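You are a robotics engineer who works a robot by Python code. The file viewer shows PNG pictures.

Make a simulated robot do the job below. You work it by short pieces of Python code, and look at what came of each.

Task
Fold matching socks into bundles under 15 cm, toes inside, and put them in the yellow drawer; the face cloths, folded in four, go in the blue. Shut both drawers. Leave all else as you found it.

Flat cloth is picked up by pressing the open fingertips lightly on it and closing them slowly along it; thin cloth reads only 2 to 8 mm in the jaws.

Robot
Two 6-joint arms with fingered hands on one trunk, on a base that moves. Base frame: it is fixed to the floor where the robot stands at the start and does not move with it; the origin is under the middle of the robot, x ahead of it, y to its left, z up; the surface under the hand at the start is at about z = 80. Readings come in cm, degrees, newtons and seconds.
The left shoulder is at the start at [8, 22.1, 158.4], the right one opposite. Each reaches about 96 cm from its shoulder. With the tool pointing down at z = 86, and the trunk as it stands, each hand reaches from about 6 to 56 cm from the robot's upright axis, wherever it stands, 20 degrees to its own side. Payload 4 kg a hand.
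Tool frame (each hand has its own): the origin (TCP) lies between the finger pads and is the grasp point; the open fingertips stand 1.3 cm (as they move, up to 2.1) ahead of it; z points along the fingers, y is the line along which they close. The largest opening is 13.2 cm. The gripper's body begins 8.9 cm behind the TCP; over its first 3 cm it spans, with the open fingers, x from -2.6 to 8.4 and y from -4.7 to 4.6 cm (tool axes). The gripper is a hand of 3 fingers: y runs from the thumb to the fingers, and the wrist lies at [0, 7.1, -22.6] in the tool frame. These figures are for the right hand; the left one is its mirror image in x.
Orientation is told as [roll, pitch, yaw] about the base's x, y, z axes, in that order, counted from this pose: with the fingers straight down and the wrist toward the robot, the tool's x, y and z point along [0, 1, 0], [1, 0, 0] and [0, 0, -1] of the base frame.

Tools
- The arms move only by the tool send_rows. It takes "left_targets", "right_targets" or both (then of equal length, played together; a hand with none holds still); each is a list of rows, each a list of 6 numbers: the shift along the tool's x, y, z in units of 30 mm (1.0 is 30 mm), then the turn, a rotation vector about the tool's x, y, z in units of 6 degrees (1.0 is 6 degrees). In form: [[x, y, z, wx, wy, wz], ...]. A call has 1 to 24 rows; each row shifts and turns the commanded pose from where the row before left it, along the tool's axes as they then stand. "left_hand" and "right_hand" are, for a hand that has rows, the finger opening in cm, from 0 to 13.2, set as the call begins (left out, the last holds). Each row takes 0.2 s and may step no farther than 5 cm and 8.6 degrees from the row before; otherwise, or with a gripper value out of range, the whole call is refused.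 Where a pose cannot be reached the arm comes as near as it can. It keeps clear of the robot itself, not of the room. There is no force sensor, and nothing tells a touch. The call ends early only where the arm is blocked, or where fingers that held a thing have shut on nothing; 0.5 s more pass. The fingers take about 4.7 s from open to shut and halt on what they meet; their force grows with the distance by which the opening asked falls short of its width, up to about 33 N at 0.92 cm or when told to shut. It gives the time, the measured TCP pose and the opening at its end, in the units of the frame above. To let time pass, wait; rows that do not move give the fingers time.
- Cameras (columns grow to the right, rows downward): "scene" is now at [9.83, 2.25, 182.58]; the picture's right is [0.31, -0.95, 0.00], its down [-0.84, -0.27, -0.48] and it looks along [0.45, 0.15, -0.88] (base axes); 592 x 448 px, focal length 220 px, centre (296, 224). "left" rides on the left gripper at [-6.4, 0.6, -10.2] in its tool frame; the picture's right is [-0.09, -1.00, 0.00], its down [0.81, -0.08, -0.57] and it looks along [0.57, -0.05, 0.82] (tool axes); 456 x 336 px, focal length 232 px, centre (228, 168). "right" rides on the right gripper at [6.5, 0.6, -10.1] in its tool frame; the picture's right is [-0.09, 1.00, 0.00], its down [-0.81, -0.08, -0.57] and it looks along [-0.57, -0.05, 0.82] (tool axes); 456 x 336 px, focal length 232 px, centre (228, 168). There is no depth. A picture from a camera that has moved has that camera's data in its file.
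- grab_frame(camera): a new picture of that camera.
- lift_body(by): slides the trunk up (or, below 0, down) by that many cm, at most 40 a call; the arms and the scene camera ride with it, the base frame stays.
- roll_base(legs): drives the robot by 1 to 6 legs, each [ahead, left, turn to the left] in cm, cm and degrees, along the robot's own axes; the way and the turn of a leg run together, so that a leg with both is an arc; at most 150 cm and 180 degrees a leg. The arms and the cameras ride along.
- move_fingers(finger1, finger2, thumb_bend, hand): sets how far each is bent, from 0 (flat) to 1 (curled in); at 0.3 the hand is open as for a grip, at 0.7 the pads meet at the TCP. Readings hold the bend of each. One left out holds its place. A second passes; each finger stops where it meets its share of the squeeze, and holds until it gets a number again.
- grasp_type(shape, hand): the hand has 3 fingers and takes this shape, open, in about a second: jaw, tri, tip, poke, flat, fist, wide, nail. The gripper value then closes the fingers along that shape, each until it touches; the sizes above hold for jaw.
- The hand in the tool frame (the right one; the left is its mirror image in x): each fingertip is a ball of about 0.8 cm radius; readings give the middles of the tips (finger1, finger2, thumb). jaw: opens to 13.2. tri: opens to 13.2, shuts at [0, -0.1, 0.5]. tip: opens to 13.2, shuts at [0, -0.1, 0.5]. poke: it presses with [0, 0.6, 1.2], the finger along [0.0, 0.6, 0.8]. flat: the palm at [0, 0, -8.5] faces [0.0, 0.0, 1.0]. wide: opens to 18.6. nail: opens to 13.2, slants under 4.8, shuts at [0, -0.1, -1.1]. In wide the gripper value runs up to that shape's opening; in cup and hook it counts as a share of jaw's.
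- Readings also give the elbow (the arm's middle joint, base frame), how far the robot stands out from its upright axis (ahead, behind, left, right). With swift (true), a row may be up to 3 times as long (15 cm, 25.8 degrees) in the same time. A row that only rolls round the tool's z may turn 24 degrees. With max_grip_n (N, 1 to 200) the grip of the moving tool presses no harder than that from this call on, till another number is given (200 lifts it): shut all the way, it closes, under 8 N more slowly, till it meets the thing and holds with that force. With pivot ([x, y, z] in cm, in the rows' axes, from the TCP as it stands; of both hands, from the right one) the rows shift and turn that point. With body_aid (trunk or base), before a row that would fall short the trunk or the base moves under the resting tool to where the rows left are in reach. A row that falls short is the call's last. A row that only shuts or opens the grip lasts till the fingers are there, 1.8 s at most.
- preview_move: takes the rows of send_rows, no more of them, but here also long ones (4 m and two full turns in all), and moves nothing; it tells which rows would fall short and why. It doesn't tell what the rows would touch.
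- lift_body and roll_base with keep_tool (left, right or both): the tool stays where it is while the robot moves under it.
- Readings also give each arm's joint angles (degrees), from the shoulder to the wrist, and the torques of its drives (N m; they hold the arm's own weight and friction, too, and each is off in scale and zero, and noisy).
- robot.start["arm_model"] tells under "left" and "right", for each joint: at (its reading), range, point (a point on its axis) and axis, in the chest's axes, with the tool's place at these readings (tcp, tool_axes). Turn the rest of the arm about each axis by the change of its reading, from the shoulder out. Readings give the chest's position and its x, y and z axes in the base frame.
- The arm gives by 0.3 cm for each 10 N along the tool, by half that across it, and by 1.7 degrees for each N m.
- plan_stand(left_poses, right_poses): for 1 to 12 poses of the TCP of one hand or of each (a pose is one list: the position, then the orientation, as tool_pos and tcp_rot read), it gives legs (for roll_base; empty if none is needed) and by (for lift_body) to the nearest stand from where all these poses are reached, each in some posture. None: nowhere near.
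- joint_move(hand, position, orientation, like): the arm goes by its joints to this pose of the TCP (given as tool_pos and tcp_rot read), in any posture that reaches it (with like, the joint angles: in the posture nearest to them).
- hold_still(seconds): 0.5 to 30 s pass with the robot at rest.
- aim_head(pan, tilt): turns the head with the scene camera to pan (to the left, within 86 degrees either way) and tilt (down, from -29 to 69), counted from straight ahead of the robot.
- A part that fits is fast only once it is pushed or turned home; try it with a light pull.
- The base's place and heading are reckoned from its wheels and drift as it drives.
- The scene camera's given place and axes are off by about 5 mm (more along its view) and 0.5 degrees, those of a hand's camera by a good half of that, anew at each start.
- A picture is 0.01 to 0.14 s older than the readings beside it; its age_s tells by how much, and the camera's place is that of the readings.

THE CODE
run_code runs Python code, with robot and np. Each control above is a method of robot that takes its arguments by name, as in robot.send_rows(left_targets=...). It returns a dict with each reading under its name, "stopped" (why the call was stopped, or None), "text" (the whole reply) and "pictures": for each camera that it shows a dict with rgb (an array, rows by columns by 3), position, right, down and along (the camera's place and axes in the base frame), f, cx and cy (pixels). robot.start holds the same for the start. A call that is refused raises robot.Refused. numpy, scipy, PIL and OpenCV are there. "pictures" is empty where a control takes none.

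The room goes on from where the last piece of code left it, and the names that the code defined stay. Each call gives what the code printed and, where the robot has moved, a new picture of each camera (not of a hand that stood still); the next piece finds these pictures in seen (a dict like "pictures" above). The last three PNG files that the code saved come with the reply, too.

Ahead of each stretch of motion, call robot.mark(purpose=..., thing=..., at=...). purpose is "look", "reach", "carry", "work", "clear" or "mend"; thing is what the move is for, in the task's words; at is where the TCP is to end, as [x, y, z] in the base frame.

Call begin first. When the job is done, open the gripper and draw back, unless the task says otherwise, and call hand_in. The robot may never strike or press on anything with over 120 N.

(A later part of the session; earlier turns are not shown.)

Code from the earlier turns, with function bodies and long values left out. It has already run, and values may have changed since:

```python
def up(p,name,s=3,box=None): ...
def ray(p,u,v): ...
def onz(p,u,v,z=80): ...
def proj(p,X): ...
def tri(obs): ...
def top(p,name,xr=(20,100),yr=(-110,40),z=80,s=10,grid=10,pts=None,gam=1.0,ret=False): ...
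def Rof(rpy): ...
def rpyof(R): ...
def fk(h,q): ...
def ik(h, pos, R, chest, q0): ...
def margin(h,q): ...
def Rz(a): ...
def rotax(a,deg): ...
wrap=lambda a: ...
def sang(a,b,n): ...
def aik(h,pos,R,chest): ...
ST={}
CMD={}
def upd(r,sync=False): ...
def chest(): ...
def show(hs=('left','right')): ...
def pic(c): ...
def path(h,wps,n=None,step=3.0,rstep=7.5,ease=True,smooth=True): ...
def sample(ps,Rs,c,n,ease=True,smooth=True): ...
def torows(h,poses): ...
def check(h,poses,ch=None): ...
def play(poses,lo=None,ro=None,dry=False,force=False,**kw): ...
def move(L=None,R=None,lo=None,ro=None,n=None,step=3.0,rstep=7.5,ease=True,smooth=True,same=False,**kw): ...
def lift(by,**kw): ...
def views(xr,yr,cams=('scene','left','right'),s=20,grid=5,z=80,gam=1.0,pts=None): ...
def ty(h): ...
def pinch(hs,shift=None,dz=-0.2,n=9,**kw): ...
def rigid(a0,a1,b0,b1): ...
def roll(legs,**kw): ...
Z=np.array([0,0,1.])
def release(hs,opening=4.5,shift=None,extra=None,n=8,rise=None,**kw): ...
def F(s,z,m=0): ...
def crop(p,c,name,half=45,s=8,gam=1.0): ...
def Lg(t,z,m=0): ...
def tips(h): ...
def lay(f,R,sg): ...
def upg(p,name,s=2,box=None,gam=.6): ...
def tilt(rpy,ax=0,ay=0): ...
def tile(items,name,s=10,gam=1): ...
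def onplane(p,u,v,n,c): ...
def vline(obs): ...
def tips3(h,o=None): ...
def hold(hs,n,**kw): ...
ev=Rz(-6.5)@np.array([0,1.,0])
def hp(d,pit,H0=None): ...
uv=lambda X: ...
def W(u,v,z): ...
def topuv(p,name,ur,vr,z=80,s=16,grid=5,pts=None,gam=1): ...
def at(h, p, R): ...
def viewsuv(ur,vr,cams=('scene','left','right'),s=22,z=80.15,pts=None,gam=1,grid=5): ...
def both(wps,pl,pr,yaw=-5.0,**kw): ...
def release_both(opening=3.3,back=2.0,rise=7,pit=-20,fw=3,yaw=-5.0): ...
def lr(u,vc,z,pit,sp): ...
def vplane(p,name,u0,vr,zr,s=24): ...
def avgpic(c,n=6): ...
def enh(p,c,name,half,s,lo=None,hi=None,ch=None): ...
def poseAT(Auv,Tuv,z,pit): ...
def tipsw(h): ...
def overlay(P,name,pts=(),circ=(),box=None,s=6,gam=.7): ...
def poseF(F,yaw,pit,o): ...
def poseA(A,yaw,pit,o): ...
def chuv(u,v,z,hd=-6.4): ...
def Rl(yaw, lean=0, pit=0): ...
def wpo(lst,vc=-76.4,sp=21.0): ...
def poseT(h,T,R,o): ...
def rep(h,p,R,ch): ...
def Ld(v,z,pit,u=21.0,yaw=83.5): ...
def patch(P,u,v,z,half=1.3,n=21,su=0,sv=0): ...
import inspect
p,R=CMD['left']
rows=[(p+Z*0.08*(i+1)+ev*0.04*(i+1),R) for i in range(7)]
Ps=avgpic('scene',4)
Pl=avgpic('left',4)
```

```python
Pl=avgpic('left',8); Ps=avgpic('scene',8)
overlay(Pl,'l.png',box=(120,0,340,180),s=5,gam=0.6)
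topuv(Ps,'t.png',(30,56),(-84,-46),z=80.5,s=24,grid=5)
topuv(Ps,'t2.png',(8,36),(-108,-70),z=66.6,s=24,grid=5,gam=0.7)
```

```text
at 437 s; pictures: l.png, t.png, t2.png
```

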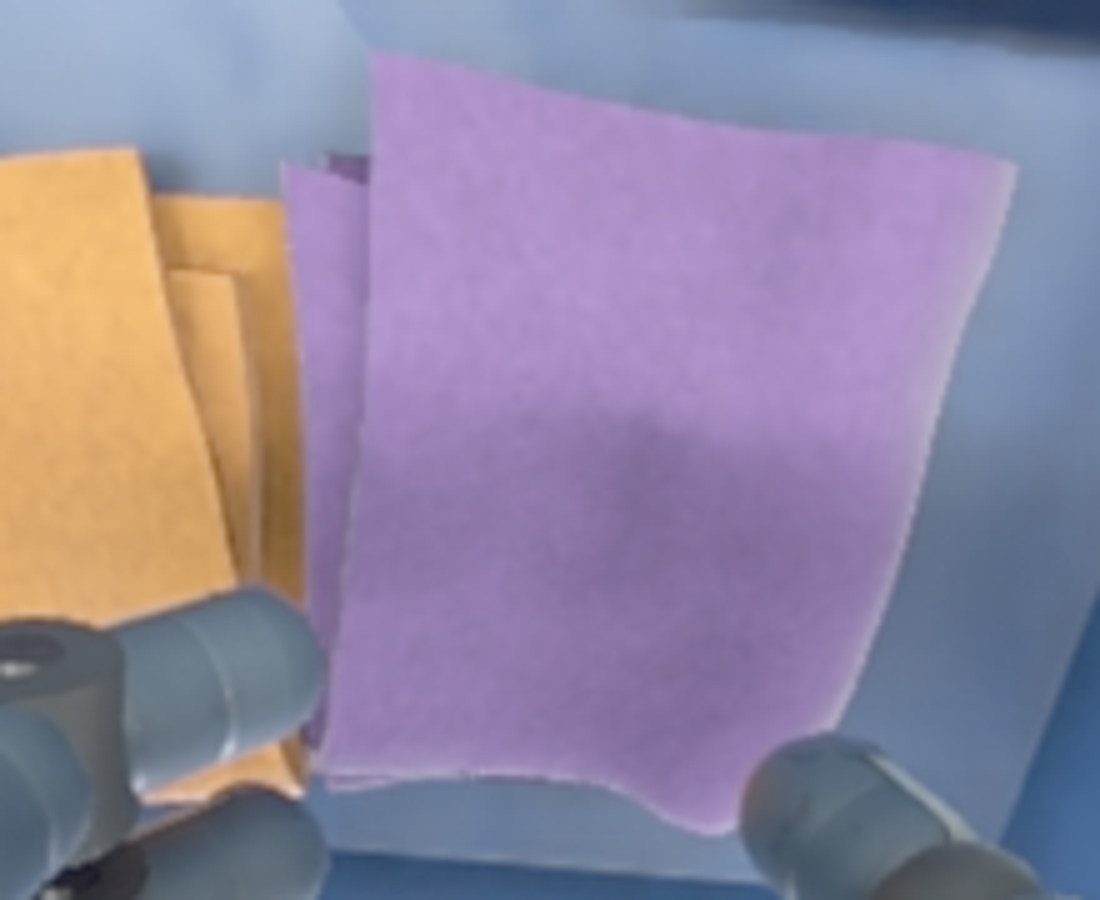

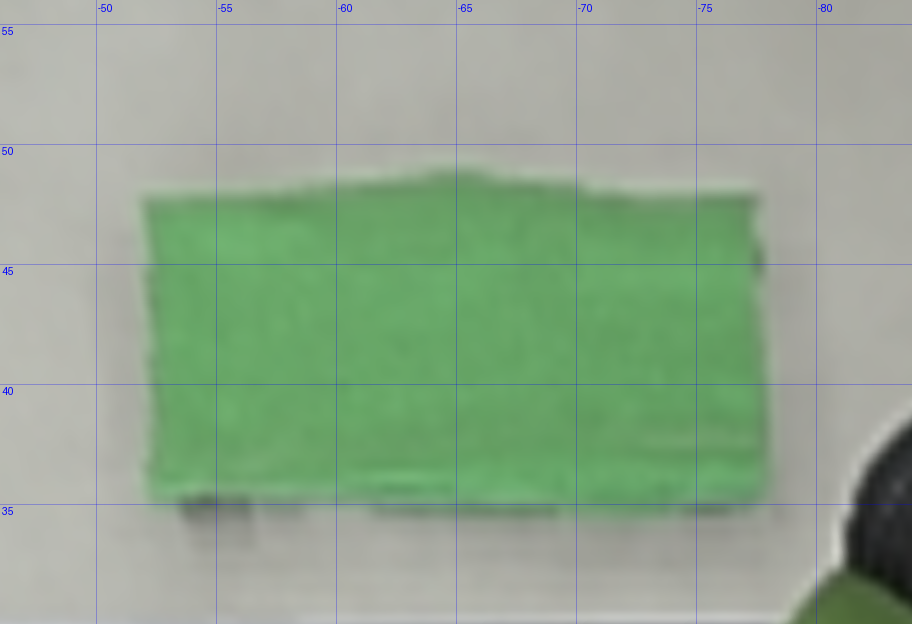

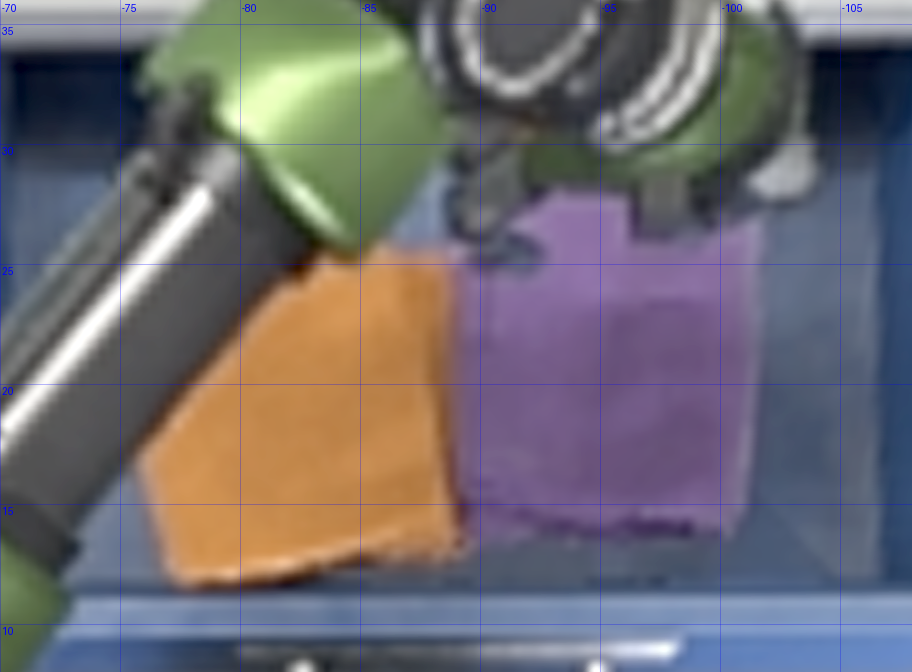

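```python
Rg=Rl(85.5,0,0)
wp=[(W(25.5,-89,86),Rl(84,0,0)),(W(33,-76,89),Rl(85,0,0)),(W(40.5,-65.5,87.5),Rg),(W(42,-63.35,84.6),Rg)]
move(L=wp,lo=6.0,step=2.8,dry=True)
robot.mark(purpose='reach',thing='green face cloth: pinch the middle of the half-folded strip',at=[float(x) for x in W(42,-63.35,81.75)])
move(L=wp,lo=6.0,step=2.8)
show(['left'])
Pl=avgpic('left',4); Ps=avgpic('scene',4)
topuv(Pl,'t.png',(30,56),(-84,-46),z=80.7,s=24,grid=5,pts=[t for t in tipsw('left')])
topuv(Ps,'t2.png',(8,36),(-108,-70),z=66.6,s=24,grid=5,gam=0.7)
```

```text
left: n=16 slack 12.7 margin 14 jump 4 elbowz 104 q6 [-101,-73] q7 [92,127] end [  6.  16.   0.  81.  40. -98.  92.]
  left: n=16 slack 12.7 margin 14 jump 4 elbowz 104 q6 [-101,-73] q7 [92,127] end [  6.  16.   0.  81.  40. -98.  92.]
left [34.45, -67.73, 84.7] [0.0, 0.1, 85.5] cmd [ 34.56 -67.7   84.6 ] open 5.9 q [5.2, 15.9, 0.0, 82.7, 40.6, -98.6, 92.9] tq [2.56, 17.92, 1.48, 7.12, 0.44, 0.22, -0.17] tips [[-1.21, 3.76, 0.41], [1.17, 3.83, 0.55], [-0.05, -3.88, 0.37]]
t 440.7 base [-24.33, -80.85, -6.5] chest [-23.6, -80.82, 141.01]
at 441 s; pictures: scene, left, t.png, t2.png
```

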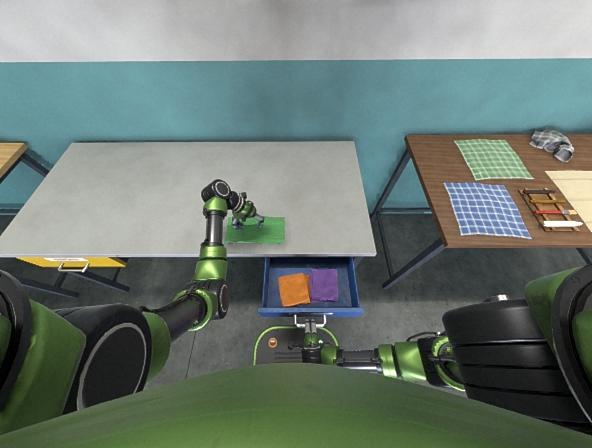

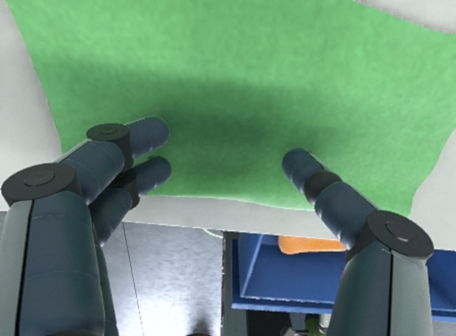

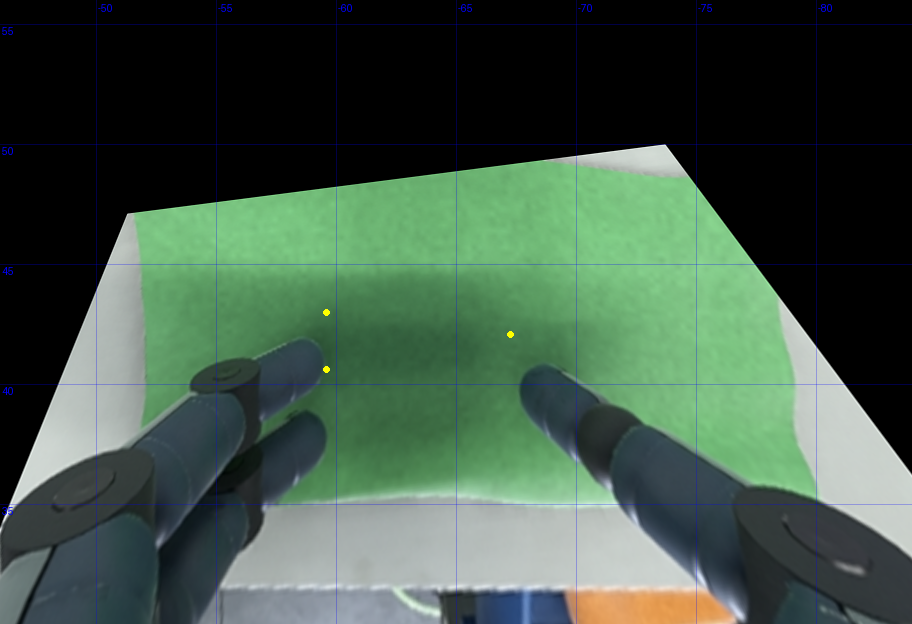

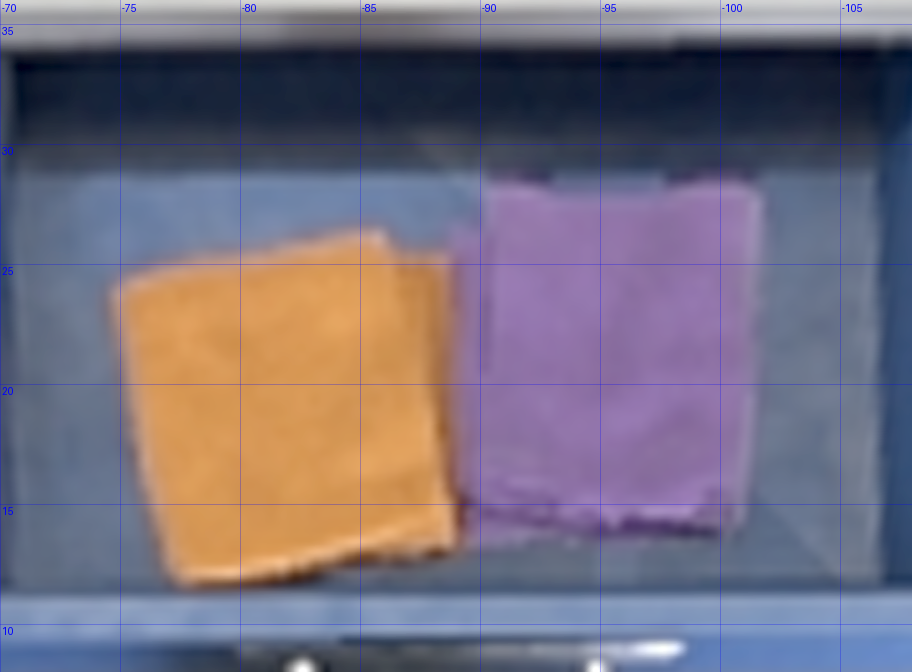

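```python
move(L=[(W(42.1,-63.6,81.75),Rg)],step=1.0)
show(['left'])
pinch(['left'],dz=-0.1,n=12)
show(['left'])
Pl=avgpic('left',3); overlay(Pl,'l.png',box=(0,0,456,336),s=2)
Ps=avgpic('scene',4); overlay(Ps,'s.png',box=(200,180,320,270),s=8)
```

```text
left: n=3 slack 11.0 margin 18 jump 2 elbowz 106 q6 [-97,-95] q7 [89,91] end [  5.  17.   0.  76.  40. -95.  89.]
left [34.56, -67.91, 81.97] [0.0, 0.0, 85.5] cmd [ 34.63 -67.96  81.75] open 5.92 q [4.9, 16.1, 0.0, 77.9, 40.2, -94.9, 90.1] tq [0.9, 16.14, 1.34, 6.13, 0.36, 0.34, -0.31] tips [[-1.21, 3.76, 0.41], [1.17, 3.83, 0.55], [-0.05, -3.88, 0.37]]
t 441.7 base [-24.33, -80.85, -6.5] chest [-23.63, -80.81, 141.02]
  left: n=12 slack 10.9 margin 21 jump 0 elbowz 106 q6 [-94,-94] q7 [89,89] end [  5.  17.   0.  76.  40. -94.  89.]
left [34.61, -67.93, 81.9] [-0.2, 0.0, 85.5] cmd [ 34.63 -67.96  81.65] open 0.8 q [4.9, 16.1, 0.0, 77.8, 40.1, -94.7, 89.9] tq [1.69, 15.18, 1.55, 6.15, 0.42, 0.05, -0.08] tips [[-1.22, 1.07, 0.53], [1.3, 1.18, 0.44], [0.02, -1.19, 0.35]]
t 446.8 base [-24.33, -80.85, -6.5] chest [-23.63, -80.82, 141.01]
at 447 s; pictures: scene, left, l.png, s.png
```

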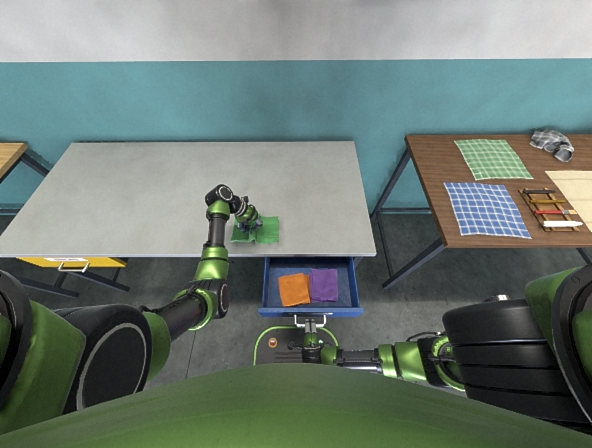

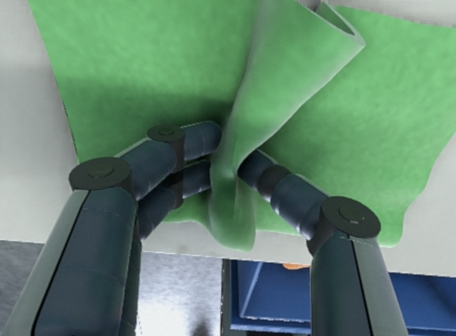

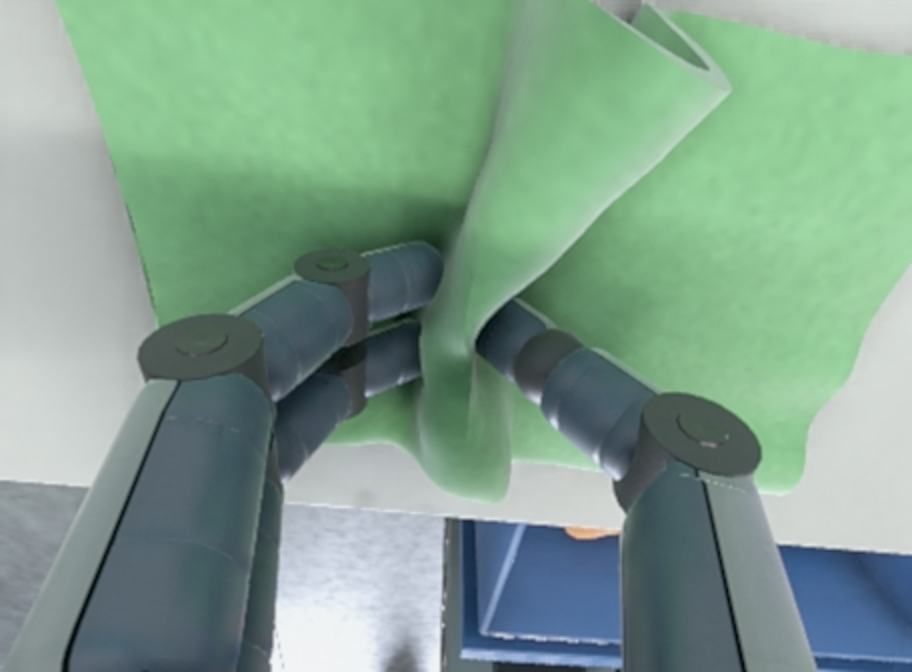

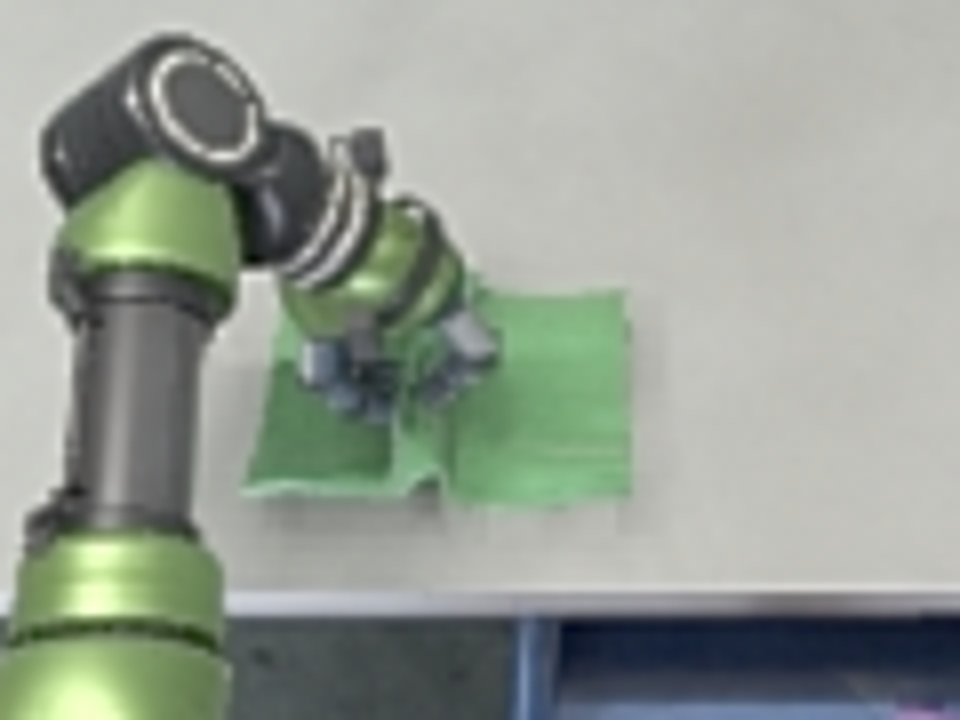

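```python
wp=[(W(42.0,-63.6,84),Rg),(W(41.3,-63.8,89),Rl(85.5,3,0)),(W(39.5,-64.5,94),Rl(85,6,0)),(W(37.5,-65.5,97),Rl(84.5,7,0))]
move(L=wp,step=1.3,dry=True)
wp2=[(W(30,-70,97),Rl(84,5,0)),(W(22.5,-75,94),Rl(83.5,0,0)),Ld(-76.5,88,-5,u=20.7)]
print(uv(CMD['left'][0]))
for p,R in wp+wp2:
    try: print(aik('left',p,R))
    except Exception as e: print('err',e); break
```

```text
left: n=14 slack 11.4 margin 5 jump 3 elbowz 105 q6 [-110,-95] q7 [90,105] end [   4.   10.    0.  111.   44. -110.  105.]
[ 42.1 -63.6  81.6]
err aik() missing 1 required positional argument: 'chest'
at 447 s; pictures: none, as the robot has not moved
```

```python
robot.mark(purpose='carry',thing='green face cloth: lift by its middle so that it folds in four, take it to the blue drawer',at=[float(x) for x in W(20.7,-92,70.3)])
wp=[(W(42.0,-63.6,84),Rg),(W(41.5,-63.8,89),Rl(85.5,3,0)),(W(40.3,-64.2,93.5),Rl(85,7,0)),(W(38.5,-65,96.6),Rl(84.5,9,0))]
move(L=wp,step=1.3)
show(['left'])
Pl=avgpic('left',3); overlay(Pl,'l.png',box=(0,0,456,336),s=2)
Ps=avgpic('scene',4); overlay(Ps,'s.png',box=(190,170,330,280),s=7)
```

```text
left: n=14 slack 11.4 margin 7 jump 3 elbowz 105 q6 [-108,-95] q7 [90,102] end [   4.   10.    0.  110.   43. -108.  102.]
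left [30.81, -68.87, 96.64] [-9.1, 0.0, 84.4] cmd [ 30.89 -68.94  96.6 ] open 0.8 q [3.8, 9.7, 0.0, 111.3, 43.1, -108.3, 102.3] tq [1.54, 13.94, 1.57, 7.1, 0.67, 0.32, -0.24] tips [[-1.22, 1.07, 0.53], [1.22, 1.19, 0.35], [0.02, -1.19, 0.35]]
t 450.1 base [-24.33, -80.85, -6.5] chest [-23.64, -80.82, 141.01]
at 451 s; pictures: scene, left, l.png, s.png
```

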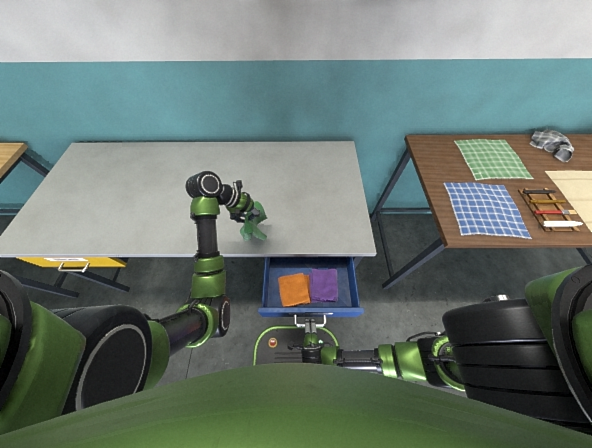

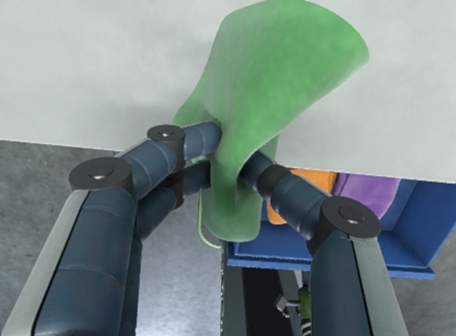

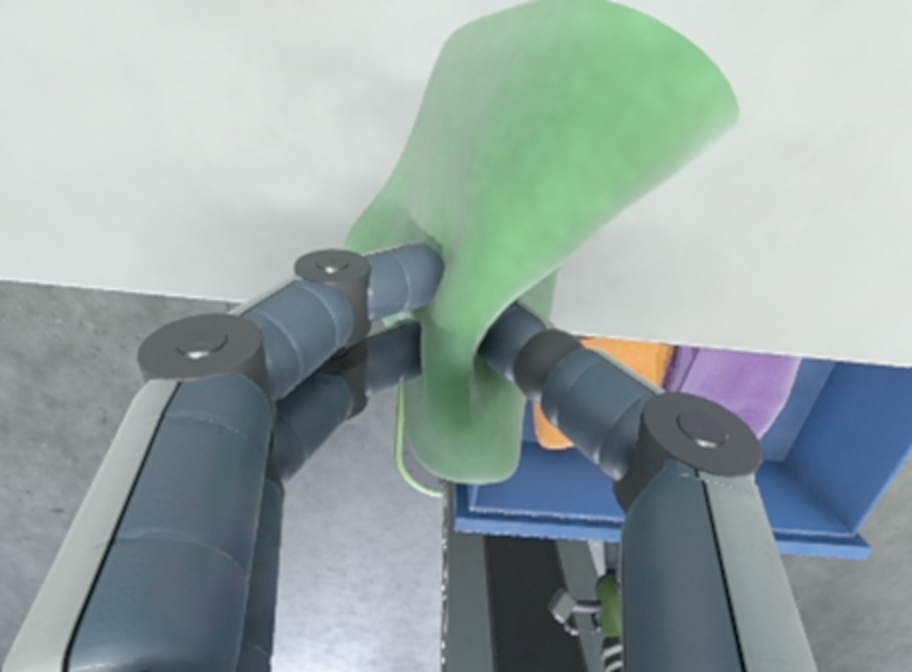

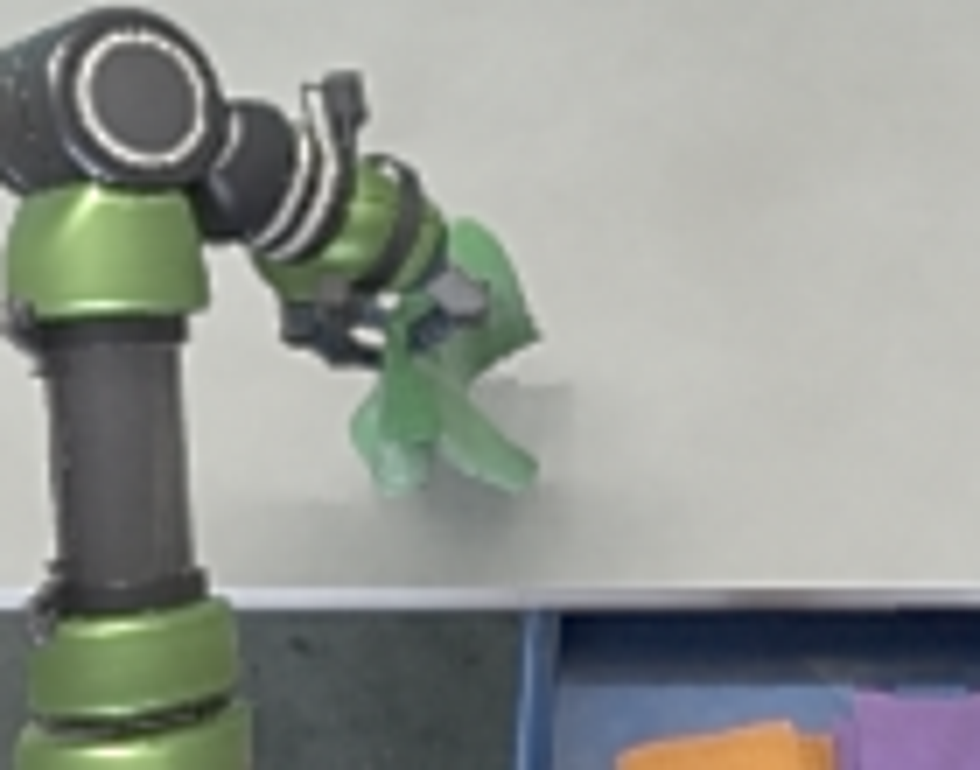

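```python
wp=[(W(31,-68.5,96.6),Rl(84,8,0)),(W(23.5,-72.5,94),Rl(83.5,4,-3)),Ld(-75,88,-10,u=20.7),Ld(-76.5,83,-18,u=20.7)]
wp3=[Ld(-79,80,-27,u=20.7),Ld(-82.5,78,-35,u=20.7),Ld(-86,75.7,-38,u=20.7),Ld(-90,72.6,-30,u=20.7),Ld(-92.5,70.2,-20,u=20.7)]
move(L=wp+wp3,step=1.8,dry=True)
move(L=wp,step=2.0)
show(['left'])
Pl=avgpic('left',3); overlay(Pl,'l.png',box=(0,0,456,336),s=2)
Ps=avgpic('scene',4); overlay(Ps,'s.png',box=(230,220,390,340),s=6)
Pr=avgpic('right',3); overlay(Pr,'r.png',box=(0,0,456,336),s=2)
```

```text
left: n=29 slack 8.5 margin 7 jump 6 elbowz 103 q6 [-108,-63] q7 [103,140] end [-50.   9.   0.  68.  14. -63. 135.]
  left: n=16 slack 25.4 margin 7 jump 3 elbowz 103 q6 [-108,-90] q7 [103,122] end [-30. -10.   0. 111.  19. -90. 122.]
left [11.8, -78.34, 83.1] [0.0, -18.0, 83.4] cmd [ 11.91 -78.35  83.  ] open 0.82 q [-30.5, -10.0, 0.0, 112.0, 18.9, -90.4, 122.2] tq [1.11, 7.34, 1.72, 7.2, 0.04, 0.13, -0.07] tips [[-1.22, 1.07, 0.53], [1.21, 1.24, 0.54], [0.05, -0.94, 0.22]]
t 454.6 base [-24.33, -80.85, -6.5] chest [-23.71, -80.84, 141.01]
at 455 s; pictures: scene, left, l.png, s.png, r.png
```

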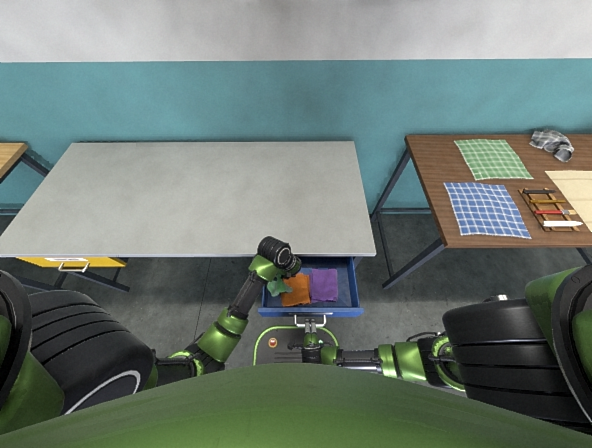

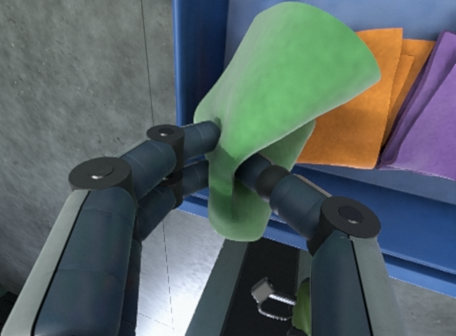

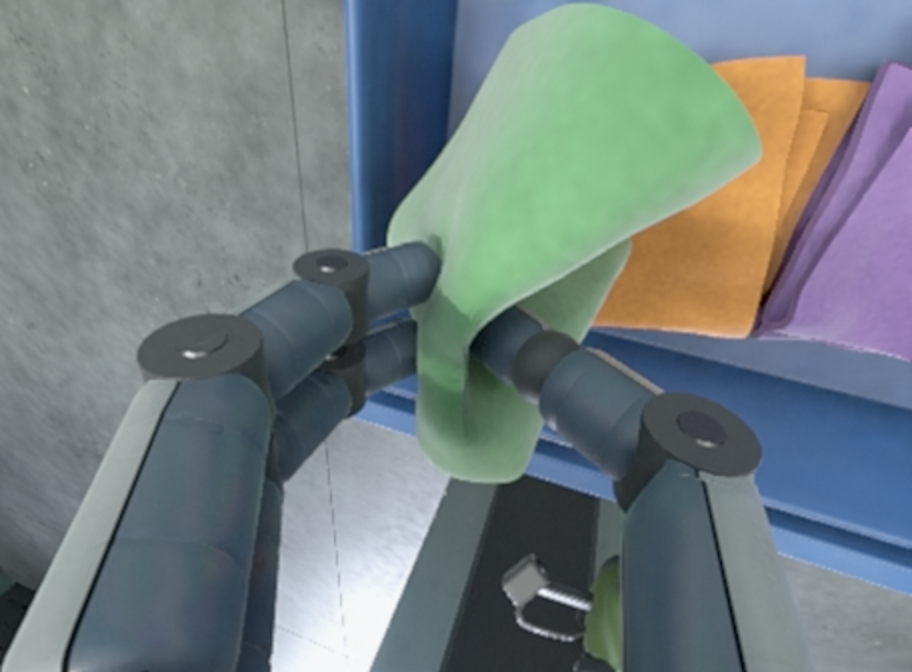

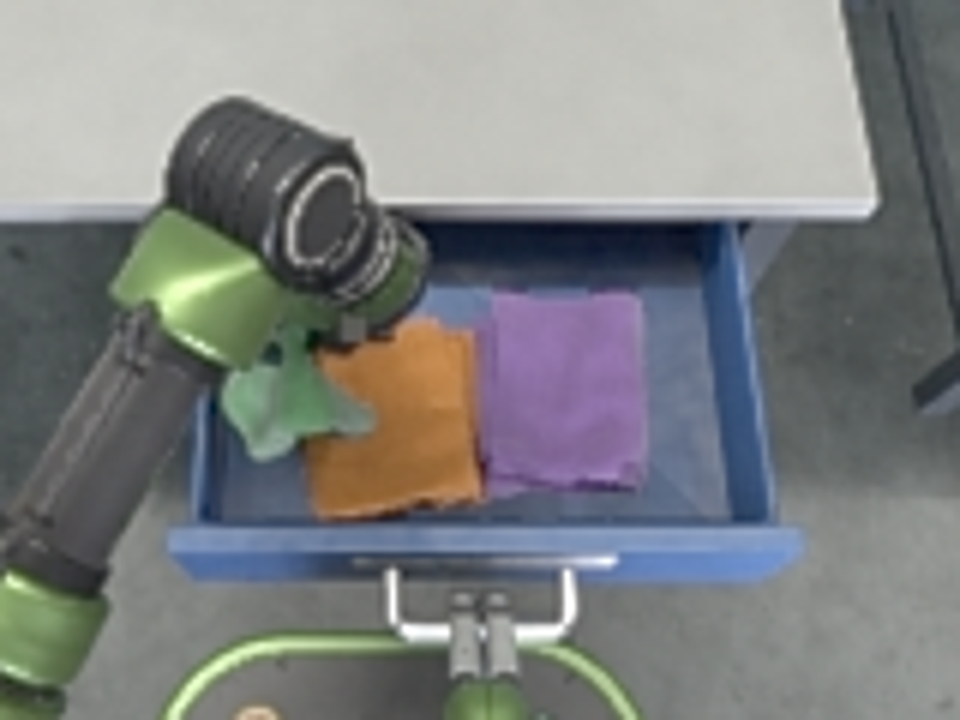

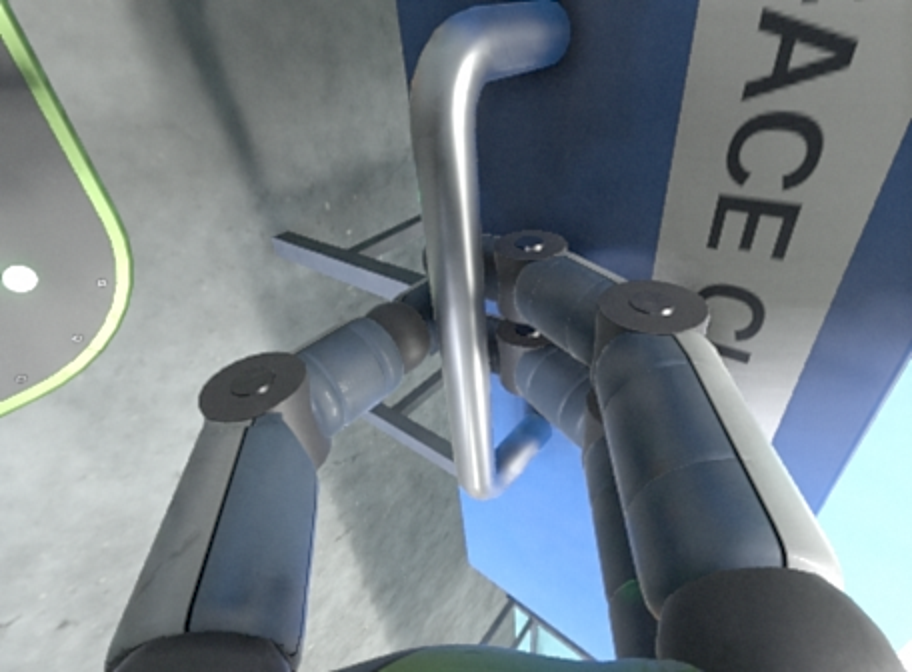

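```python
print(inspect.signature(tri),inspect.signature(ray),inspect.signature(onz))
for z in [68,69,70,71,72,73,74]:
    print(z, uv(onz(Ps,292,290.8,z)), uv(onz(Pl,315,122.5,z)), ' left-half corner', uv(onz(Ps,230+255/6,220+458/6,z)))
```

```text
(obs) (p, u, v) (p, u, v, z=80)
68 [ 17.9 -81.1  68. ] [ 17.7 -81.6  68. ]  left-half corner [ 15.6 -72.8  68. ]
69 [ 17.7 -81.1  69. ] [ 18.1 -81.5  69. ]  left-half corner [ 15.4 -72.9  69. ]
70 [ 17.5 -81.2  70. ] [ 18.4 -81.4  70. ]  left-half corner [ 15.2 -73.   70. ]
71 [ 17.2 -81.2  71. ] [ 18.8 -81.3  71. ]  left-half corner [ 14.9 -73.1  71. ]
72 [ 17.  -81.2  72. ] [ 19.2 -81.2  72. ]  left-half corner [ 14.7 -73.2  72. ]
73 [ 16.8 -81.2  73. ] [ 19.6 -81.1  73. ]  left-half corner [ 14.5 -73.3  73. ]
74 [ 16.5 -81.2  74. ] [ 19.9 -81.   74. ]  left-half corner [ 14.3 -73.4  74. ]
at 455 s; pictures: none, as the robot has not moved
```

```python
robot.mark(purpose='work',thing='green face cloth: lay down folded in four in the blue drawer',at=[float(x) for x in W(20.7,-94,70.3)])
wp3=[Ld(-77.3,80.4,-27,u=20.7),Ld(-80.5,79.3,-33,u=20.7),Ld(-84.5,78.7,-37,u=20.7),Ld(-88.3,76.8,-38,u=20.7)]
move(L=wp3,step=1.3)
show(['left'])
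Pl=avgpic('left',3); overlay(Pl,'l.png',box=(0,0,456,336),s=2)
Ps=avgpic('scene',6); overlay(Ps,'s.png',box=(250,240,370,330),s=8)
```

```text
left: n=13 slack 10.5 margin 25 jump 4 elbowz 103 q6 [-90,-85] q7 [123,142] end [-52.  11.   0.  75.   1. -85. 142.]
left [10.44, -90.08, 76.91] [0.0, -37.9, 83.5] cmd [ 10.57 -90.08  76.8 ] open 0.8 q [-53.0, 11.0, 0.0, 75.6, 1.2, -84.9, 142.7] tq [1.54, 15.94, 1.54, 6.98, -0.11, 0.07, -0.1] tips [[-1.19, 1.2, 0.66], [1.19, 1.3, 0.51], [-0.03, -0.79, 0.17]]
t 458.2 base [-24.33, -80.85, -6.5] chest [-23.69, -80.91, 141.01]
at 458 s; pictures: scene, left, l.png, s.png
```

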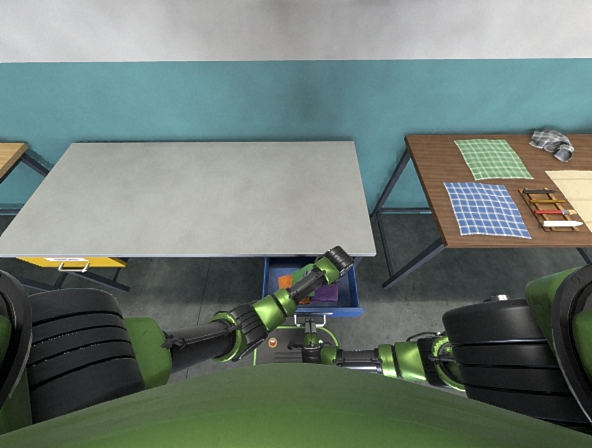

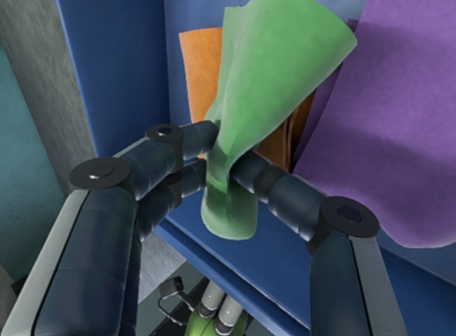

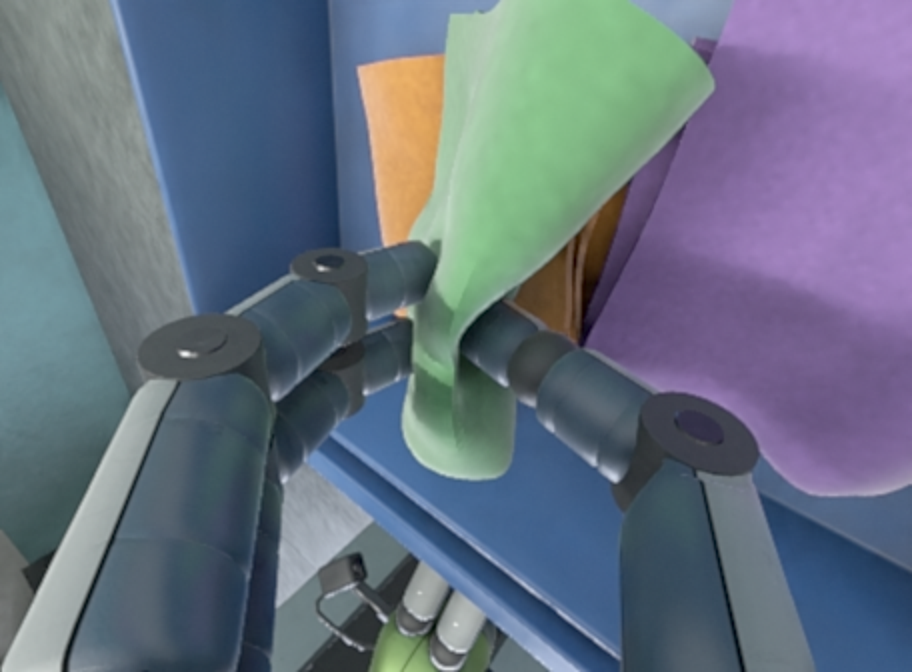

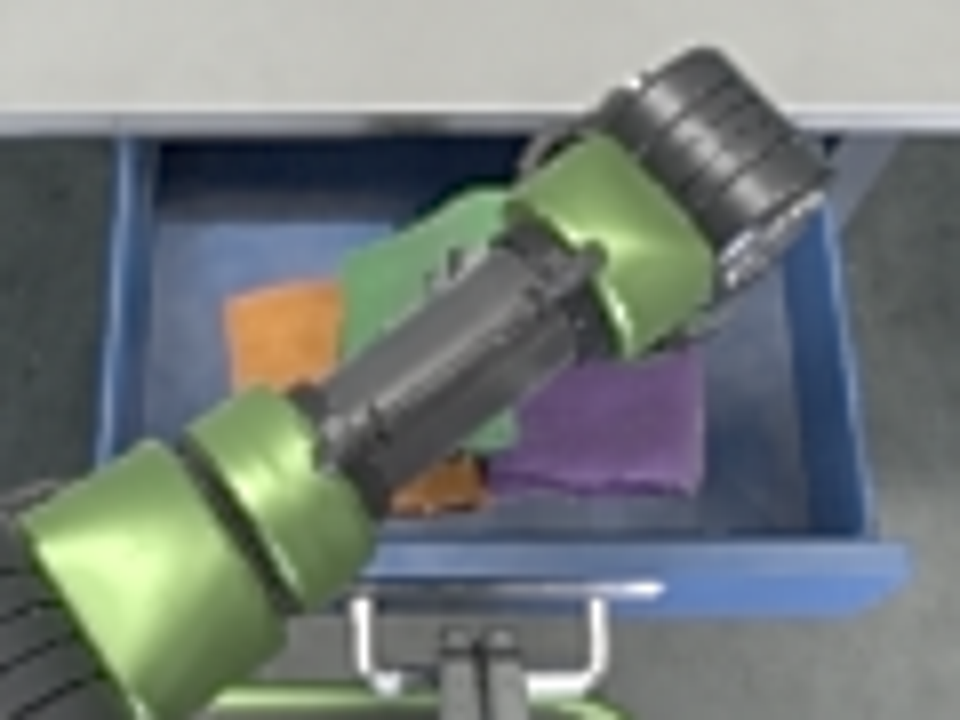

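```python
move(L=[Ld(-91.3,74.3,-33,u=20.7),Ld(-93.4,72.1,-26,u=20.7),Ld(-94.3,70.8,-20,u=20.7)],step=1.4)
show(['left'])
Pl=avgpic('left',3); overlay(Pl,'l.png',box=(0,0,456,336),s=2)
Ps=avgpic('scene',6); overlay(Ps,'s.png',box=(250,240,370,330),s=8)
```

```text
left: n=8 slack 8.0 margin 30 jump 4 elbowz 105 q6 [-83,-63] q7 [137,142] end [-51.  11.   0.  67.  14. -63. 137.]
left [9.76, -96.0, 70.89] [0.0, -20.1, 83.6] cmd [  9.89 -96.04  70.8 ] open 0.78 q [-52.0, 11.3, 0.0, 67.5, 13.5, -63.4, 137.4] tq [1.21, 15.97, 1.5, 6.99, 0.15, 0.43, -0.11] tips [[-1.2, 1.08, 0.53], [1.19, 1.2, 0.53], [0.03, -0.99, 0.23]]
t 460.7 base [-24.33, -80.85, -6.5] chest [-23.69, -80.91, 141.01]
at 461 s; pictures: scene, left, l.png, s.png
```

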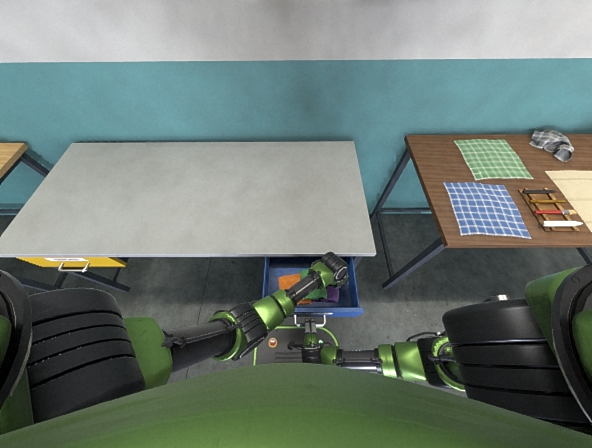

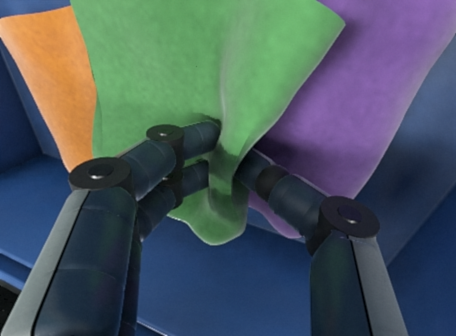

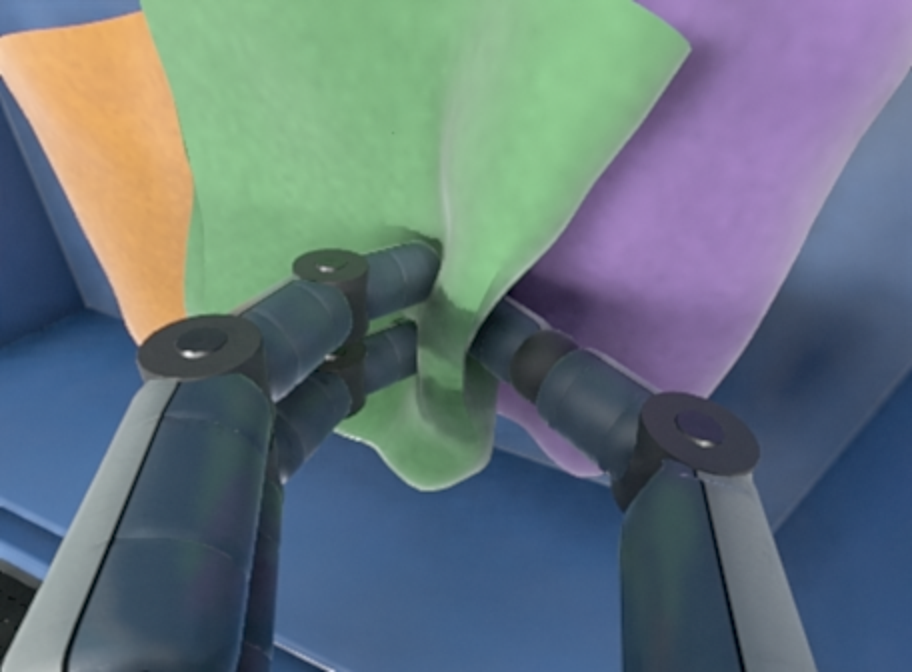

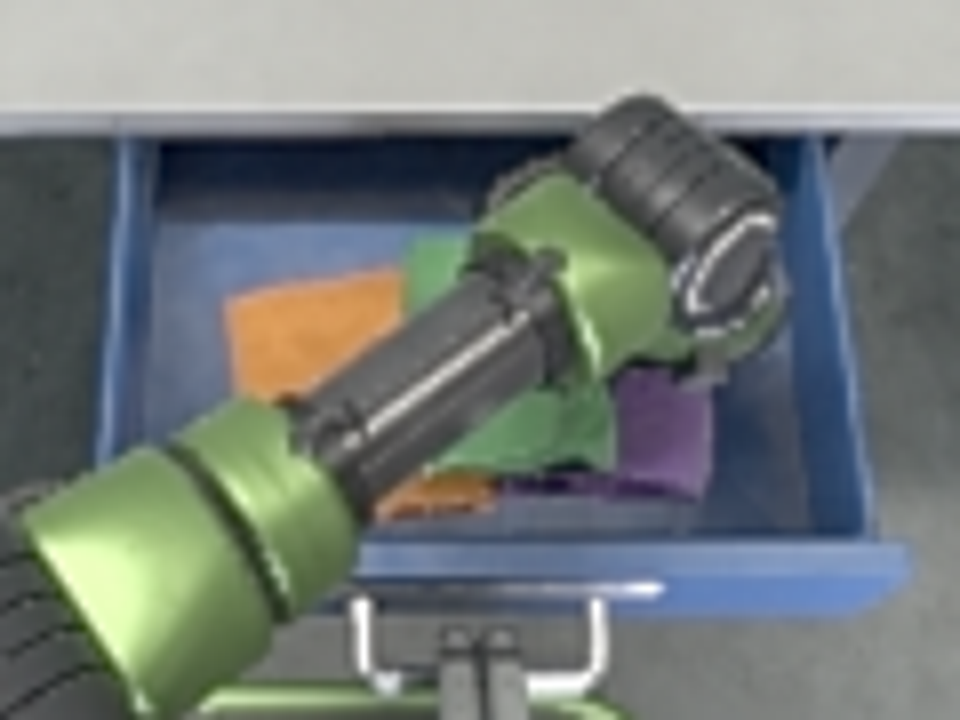

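```python
robot.mark(purpose='clear',thing='green face cloth: let go',at=[float(x) for x in Ld(-90.5,83,0,u=23.5)[0]])
p,R=CMD['left']
rows=[(p+Z*0.08*(i+1)+ev*0.02*(i+1),R) for i in range(7)]
play({'left':rows},lo=4.3)
Pl=avgpic('left',3); overlay(Pl,'l0.png',box=(0,0,456,336),s=2)
move(L=[Ld(-93.8,74,-16,u=20.7),Ld(-92.3,79,-8,u=21.8),Ld(-90.5,83,0,u=23.5)],step=1.6)
show(['left'])
Ps=avgpic('scene',6); Pl=avgpic('left',6)
overlay(Ps,'s.png',box=(250,240,370,330),s=8)
topuv(Pl,'t.png',(8,36),(-108,-70),z=68,s=24,grid=5)
```

```text
left: n=7 slack 8.1 margin 35 jump 0 elbowz 105 q6 [-64,-63] q7 [137,137] end [-51.  11.   0.  68.  14. -64. 137.]
  left: n=9 slack 9.6 margin 36 jump 5 elbowz 104 q6 [-76,-65] q7 [125,136] end [-36.  -1.   0. 101.  32. -76. 125.]
left [12.94, -92.53, 83.1] [0.0, 0.0, 83.5] cmd [ 13.1  -92.58  83.  ] open 4.4 q [-37.2, -1.1, 0.0, 101.2, 31.9, -75.7, 125.8] tq [2.29, 10.95, 1.4, 7.87, 0.53, 0.41, -0.17] tips [[-1.28, 2.97, 0.52], [1.16, 2.94, 0.5], [-0.02, -3.13, 0.44]]
t 465.5 base [-24.33, -80.85, -6.5] chest [-23.7, -80.87, 141.01]
at 465 s; pictures: scene, left, l0.png, s.png, t.png
```

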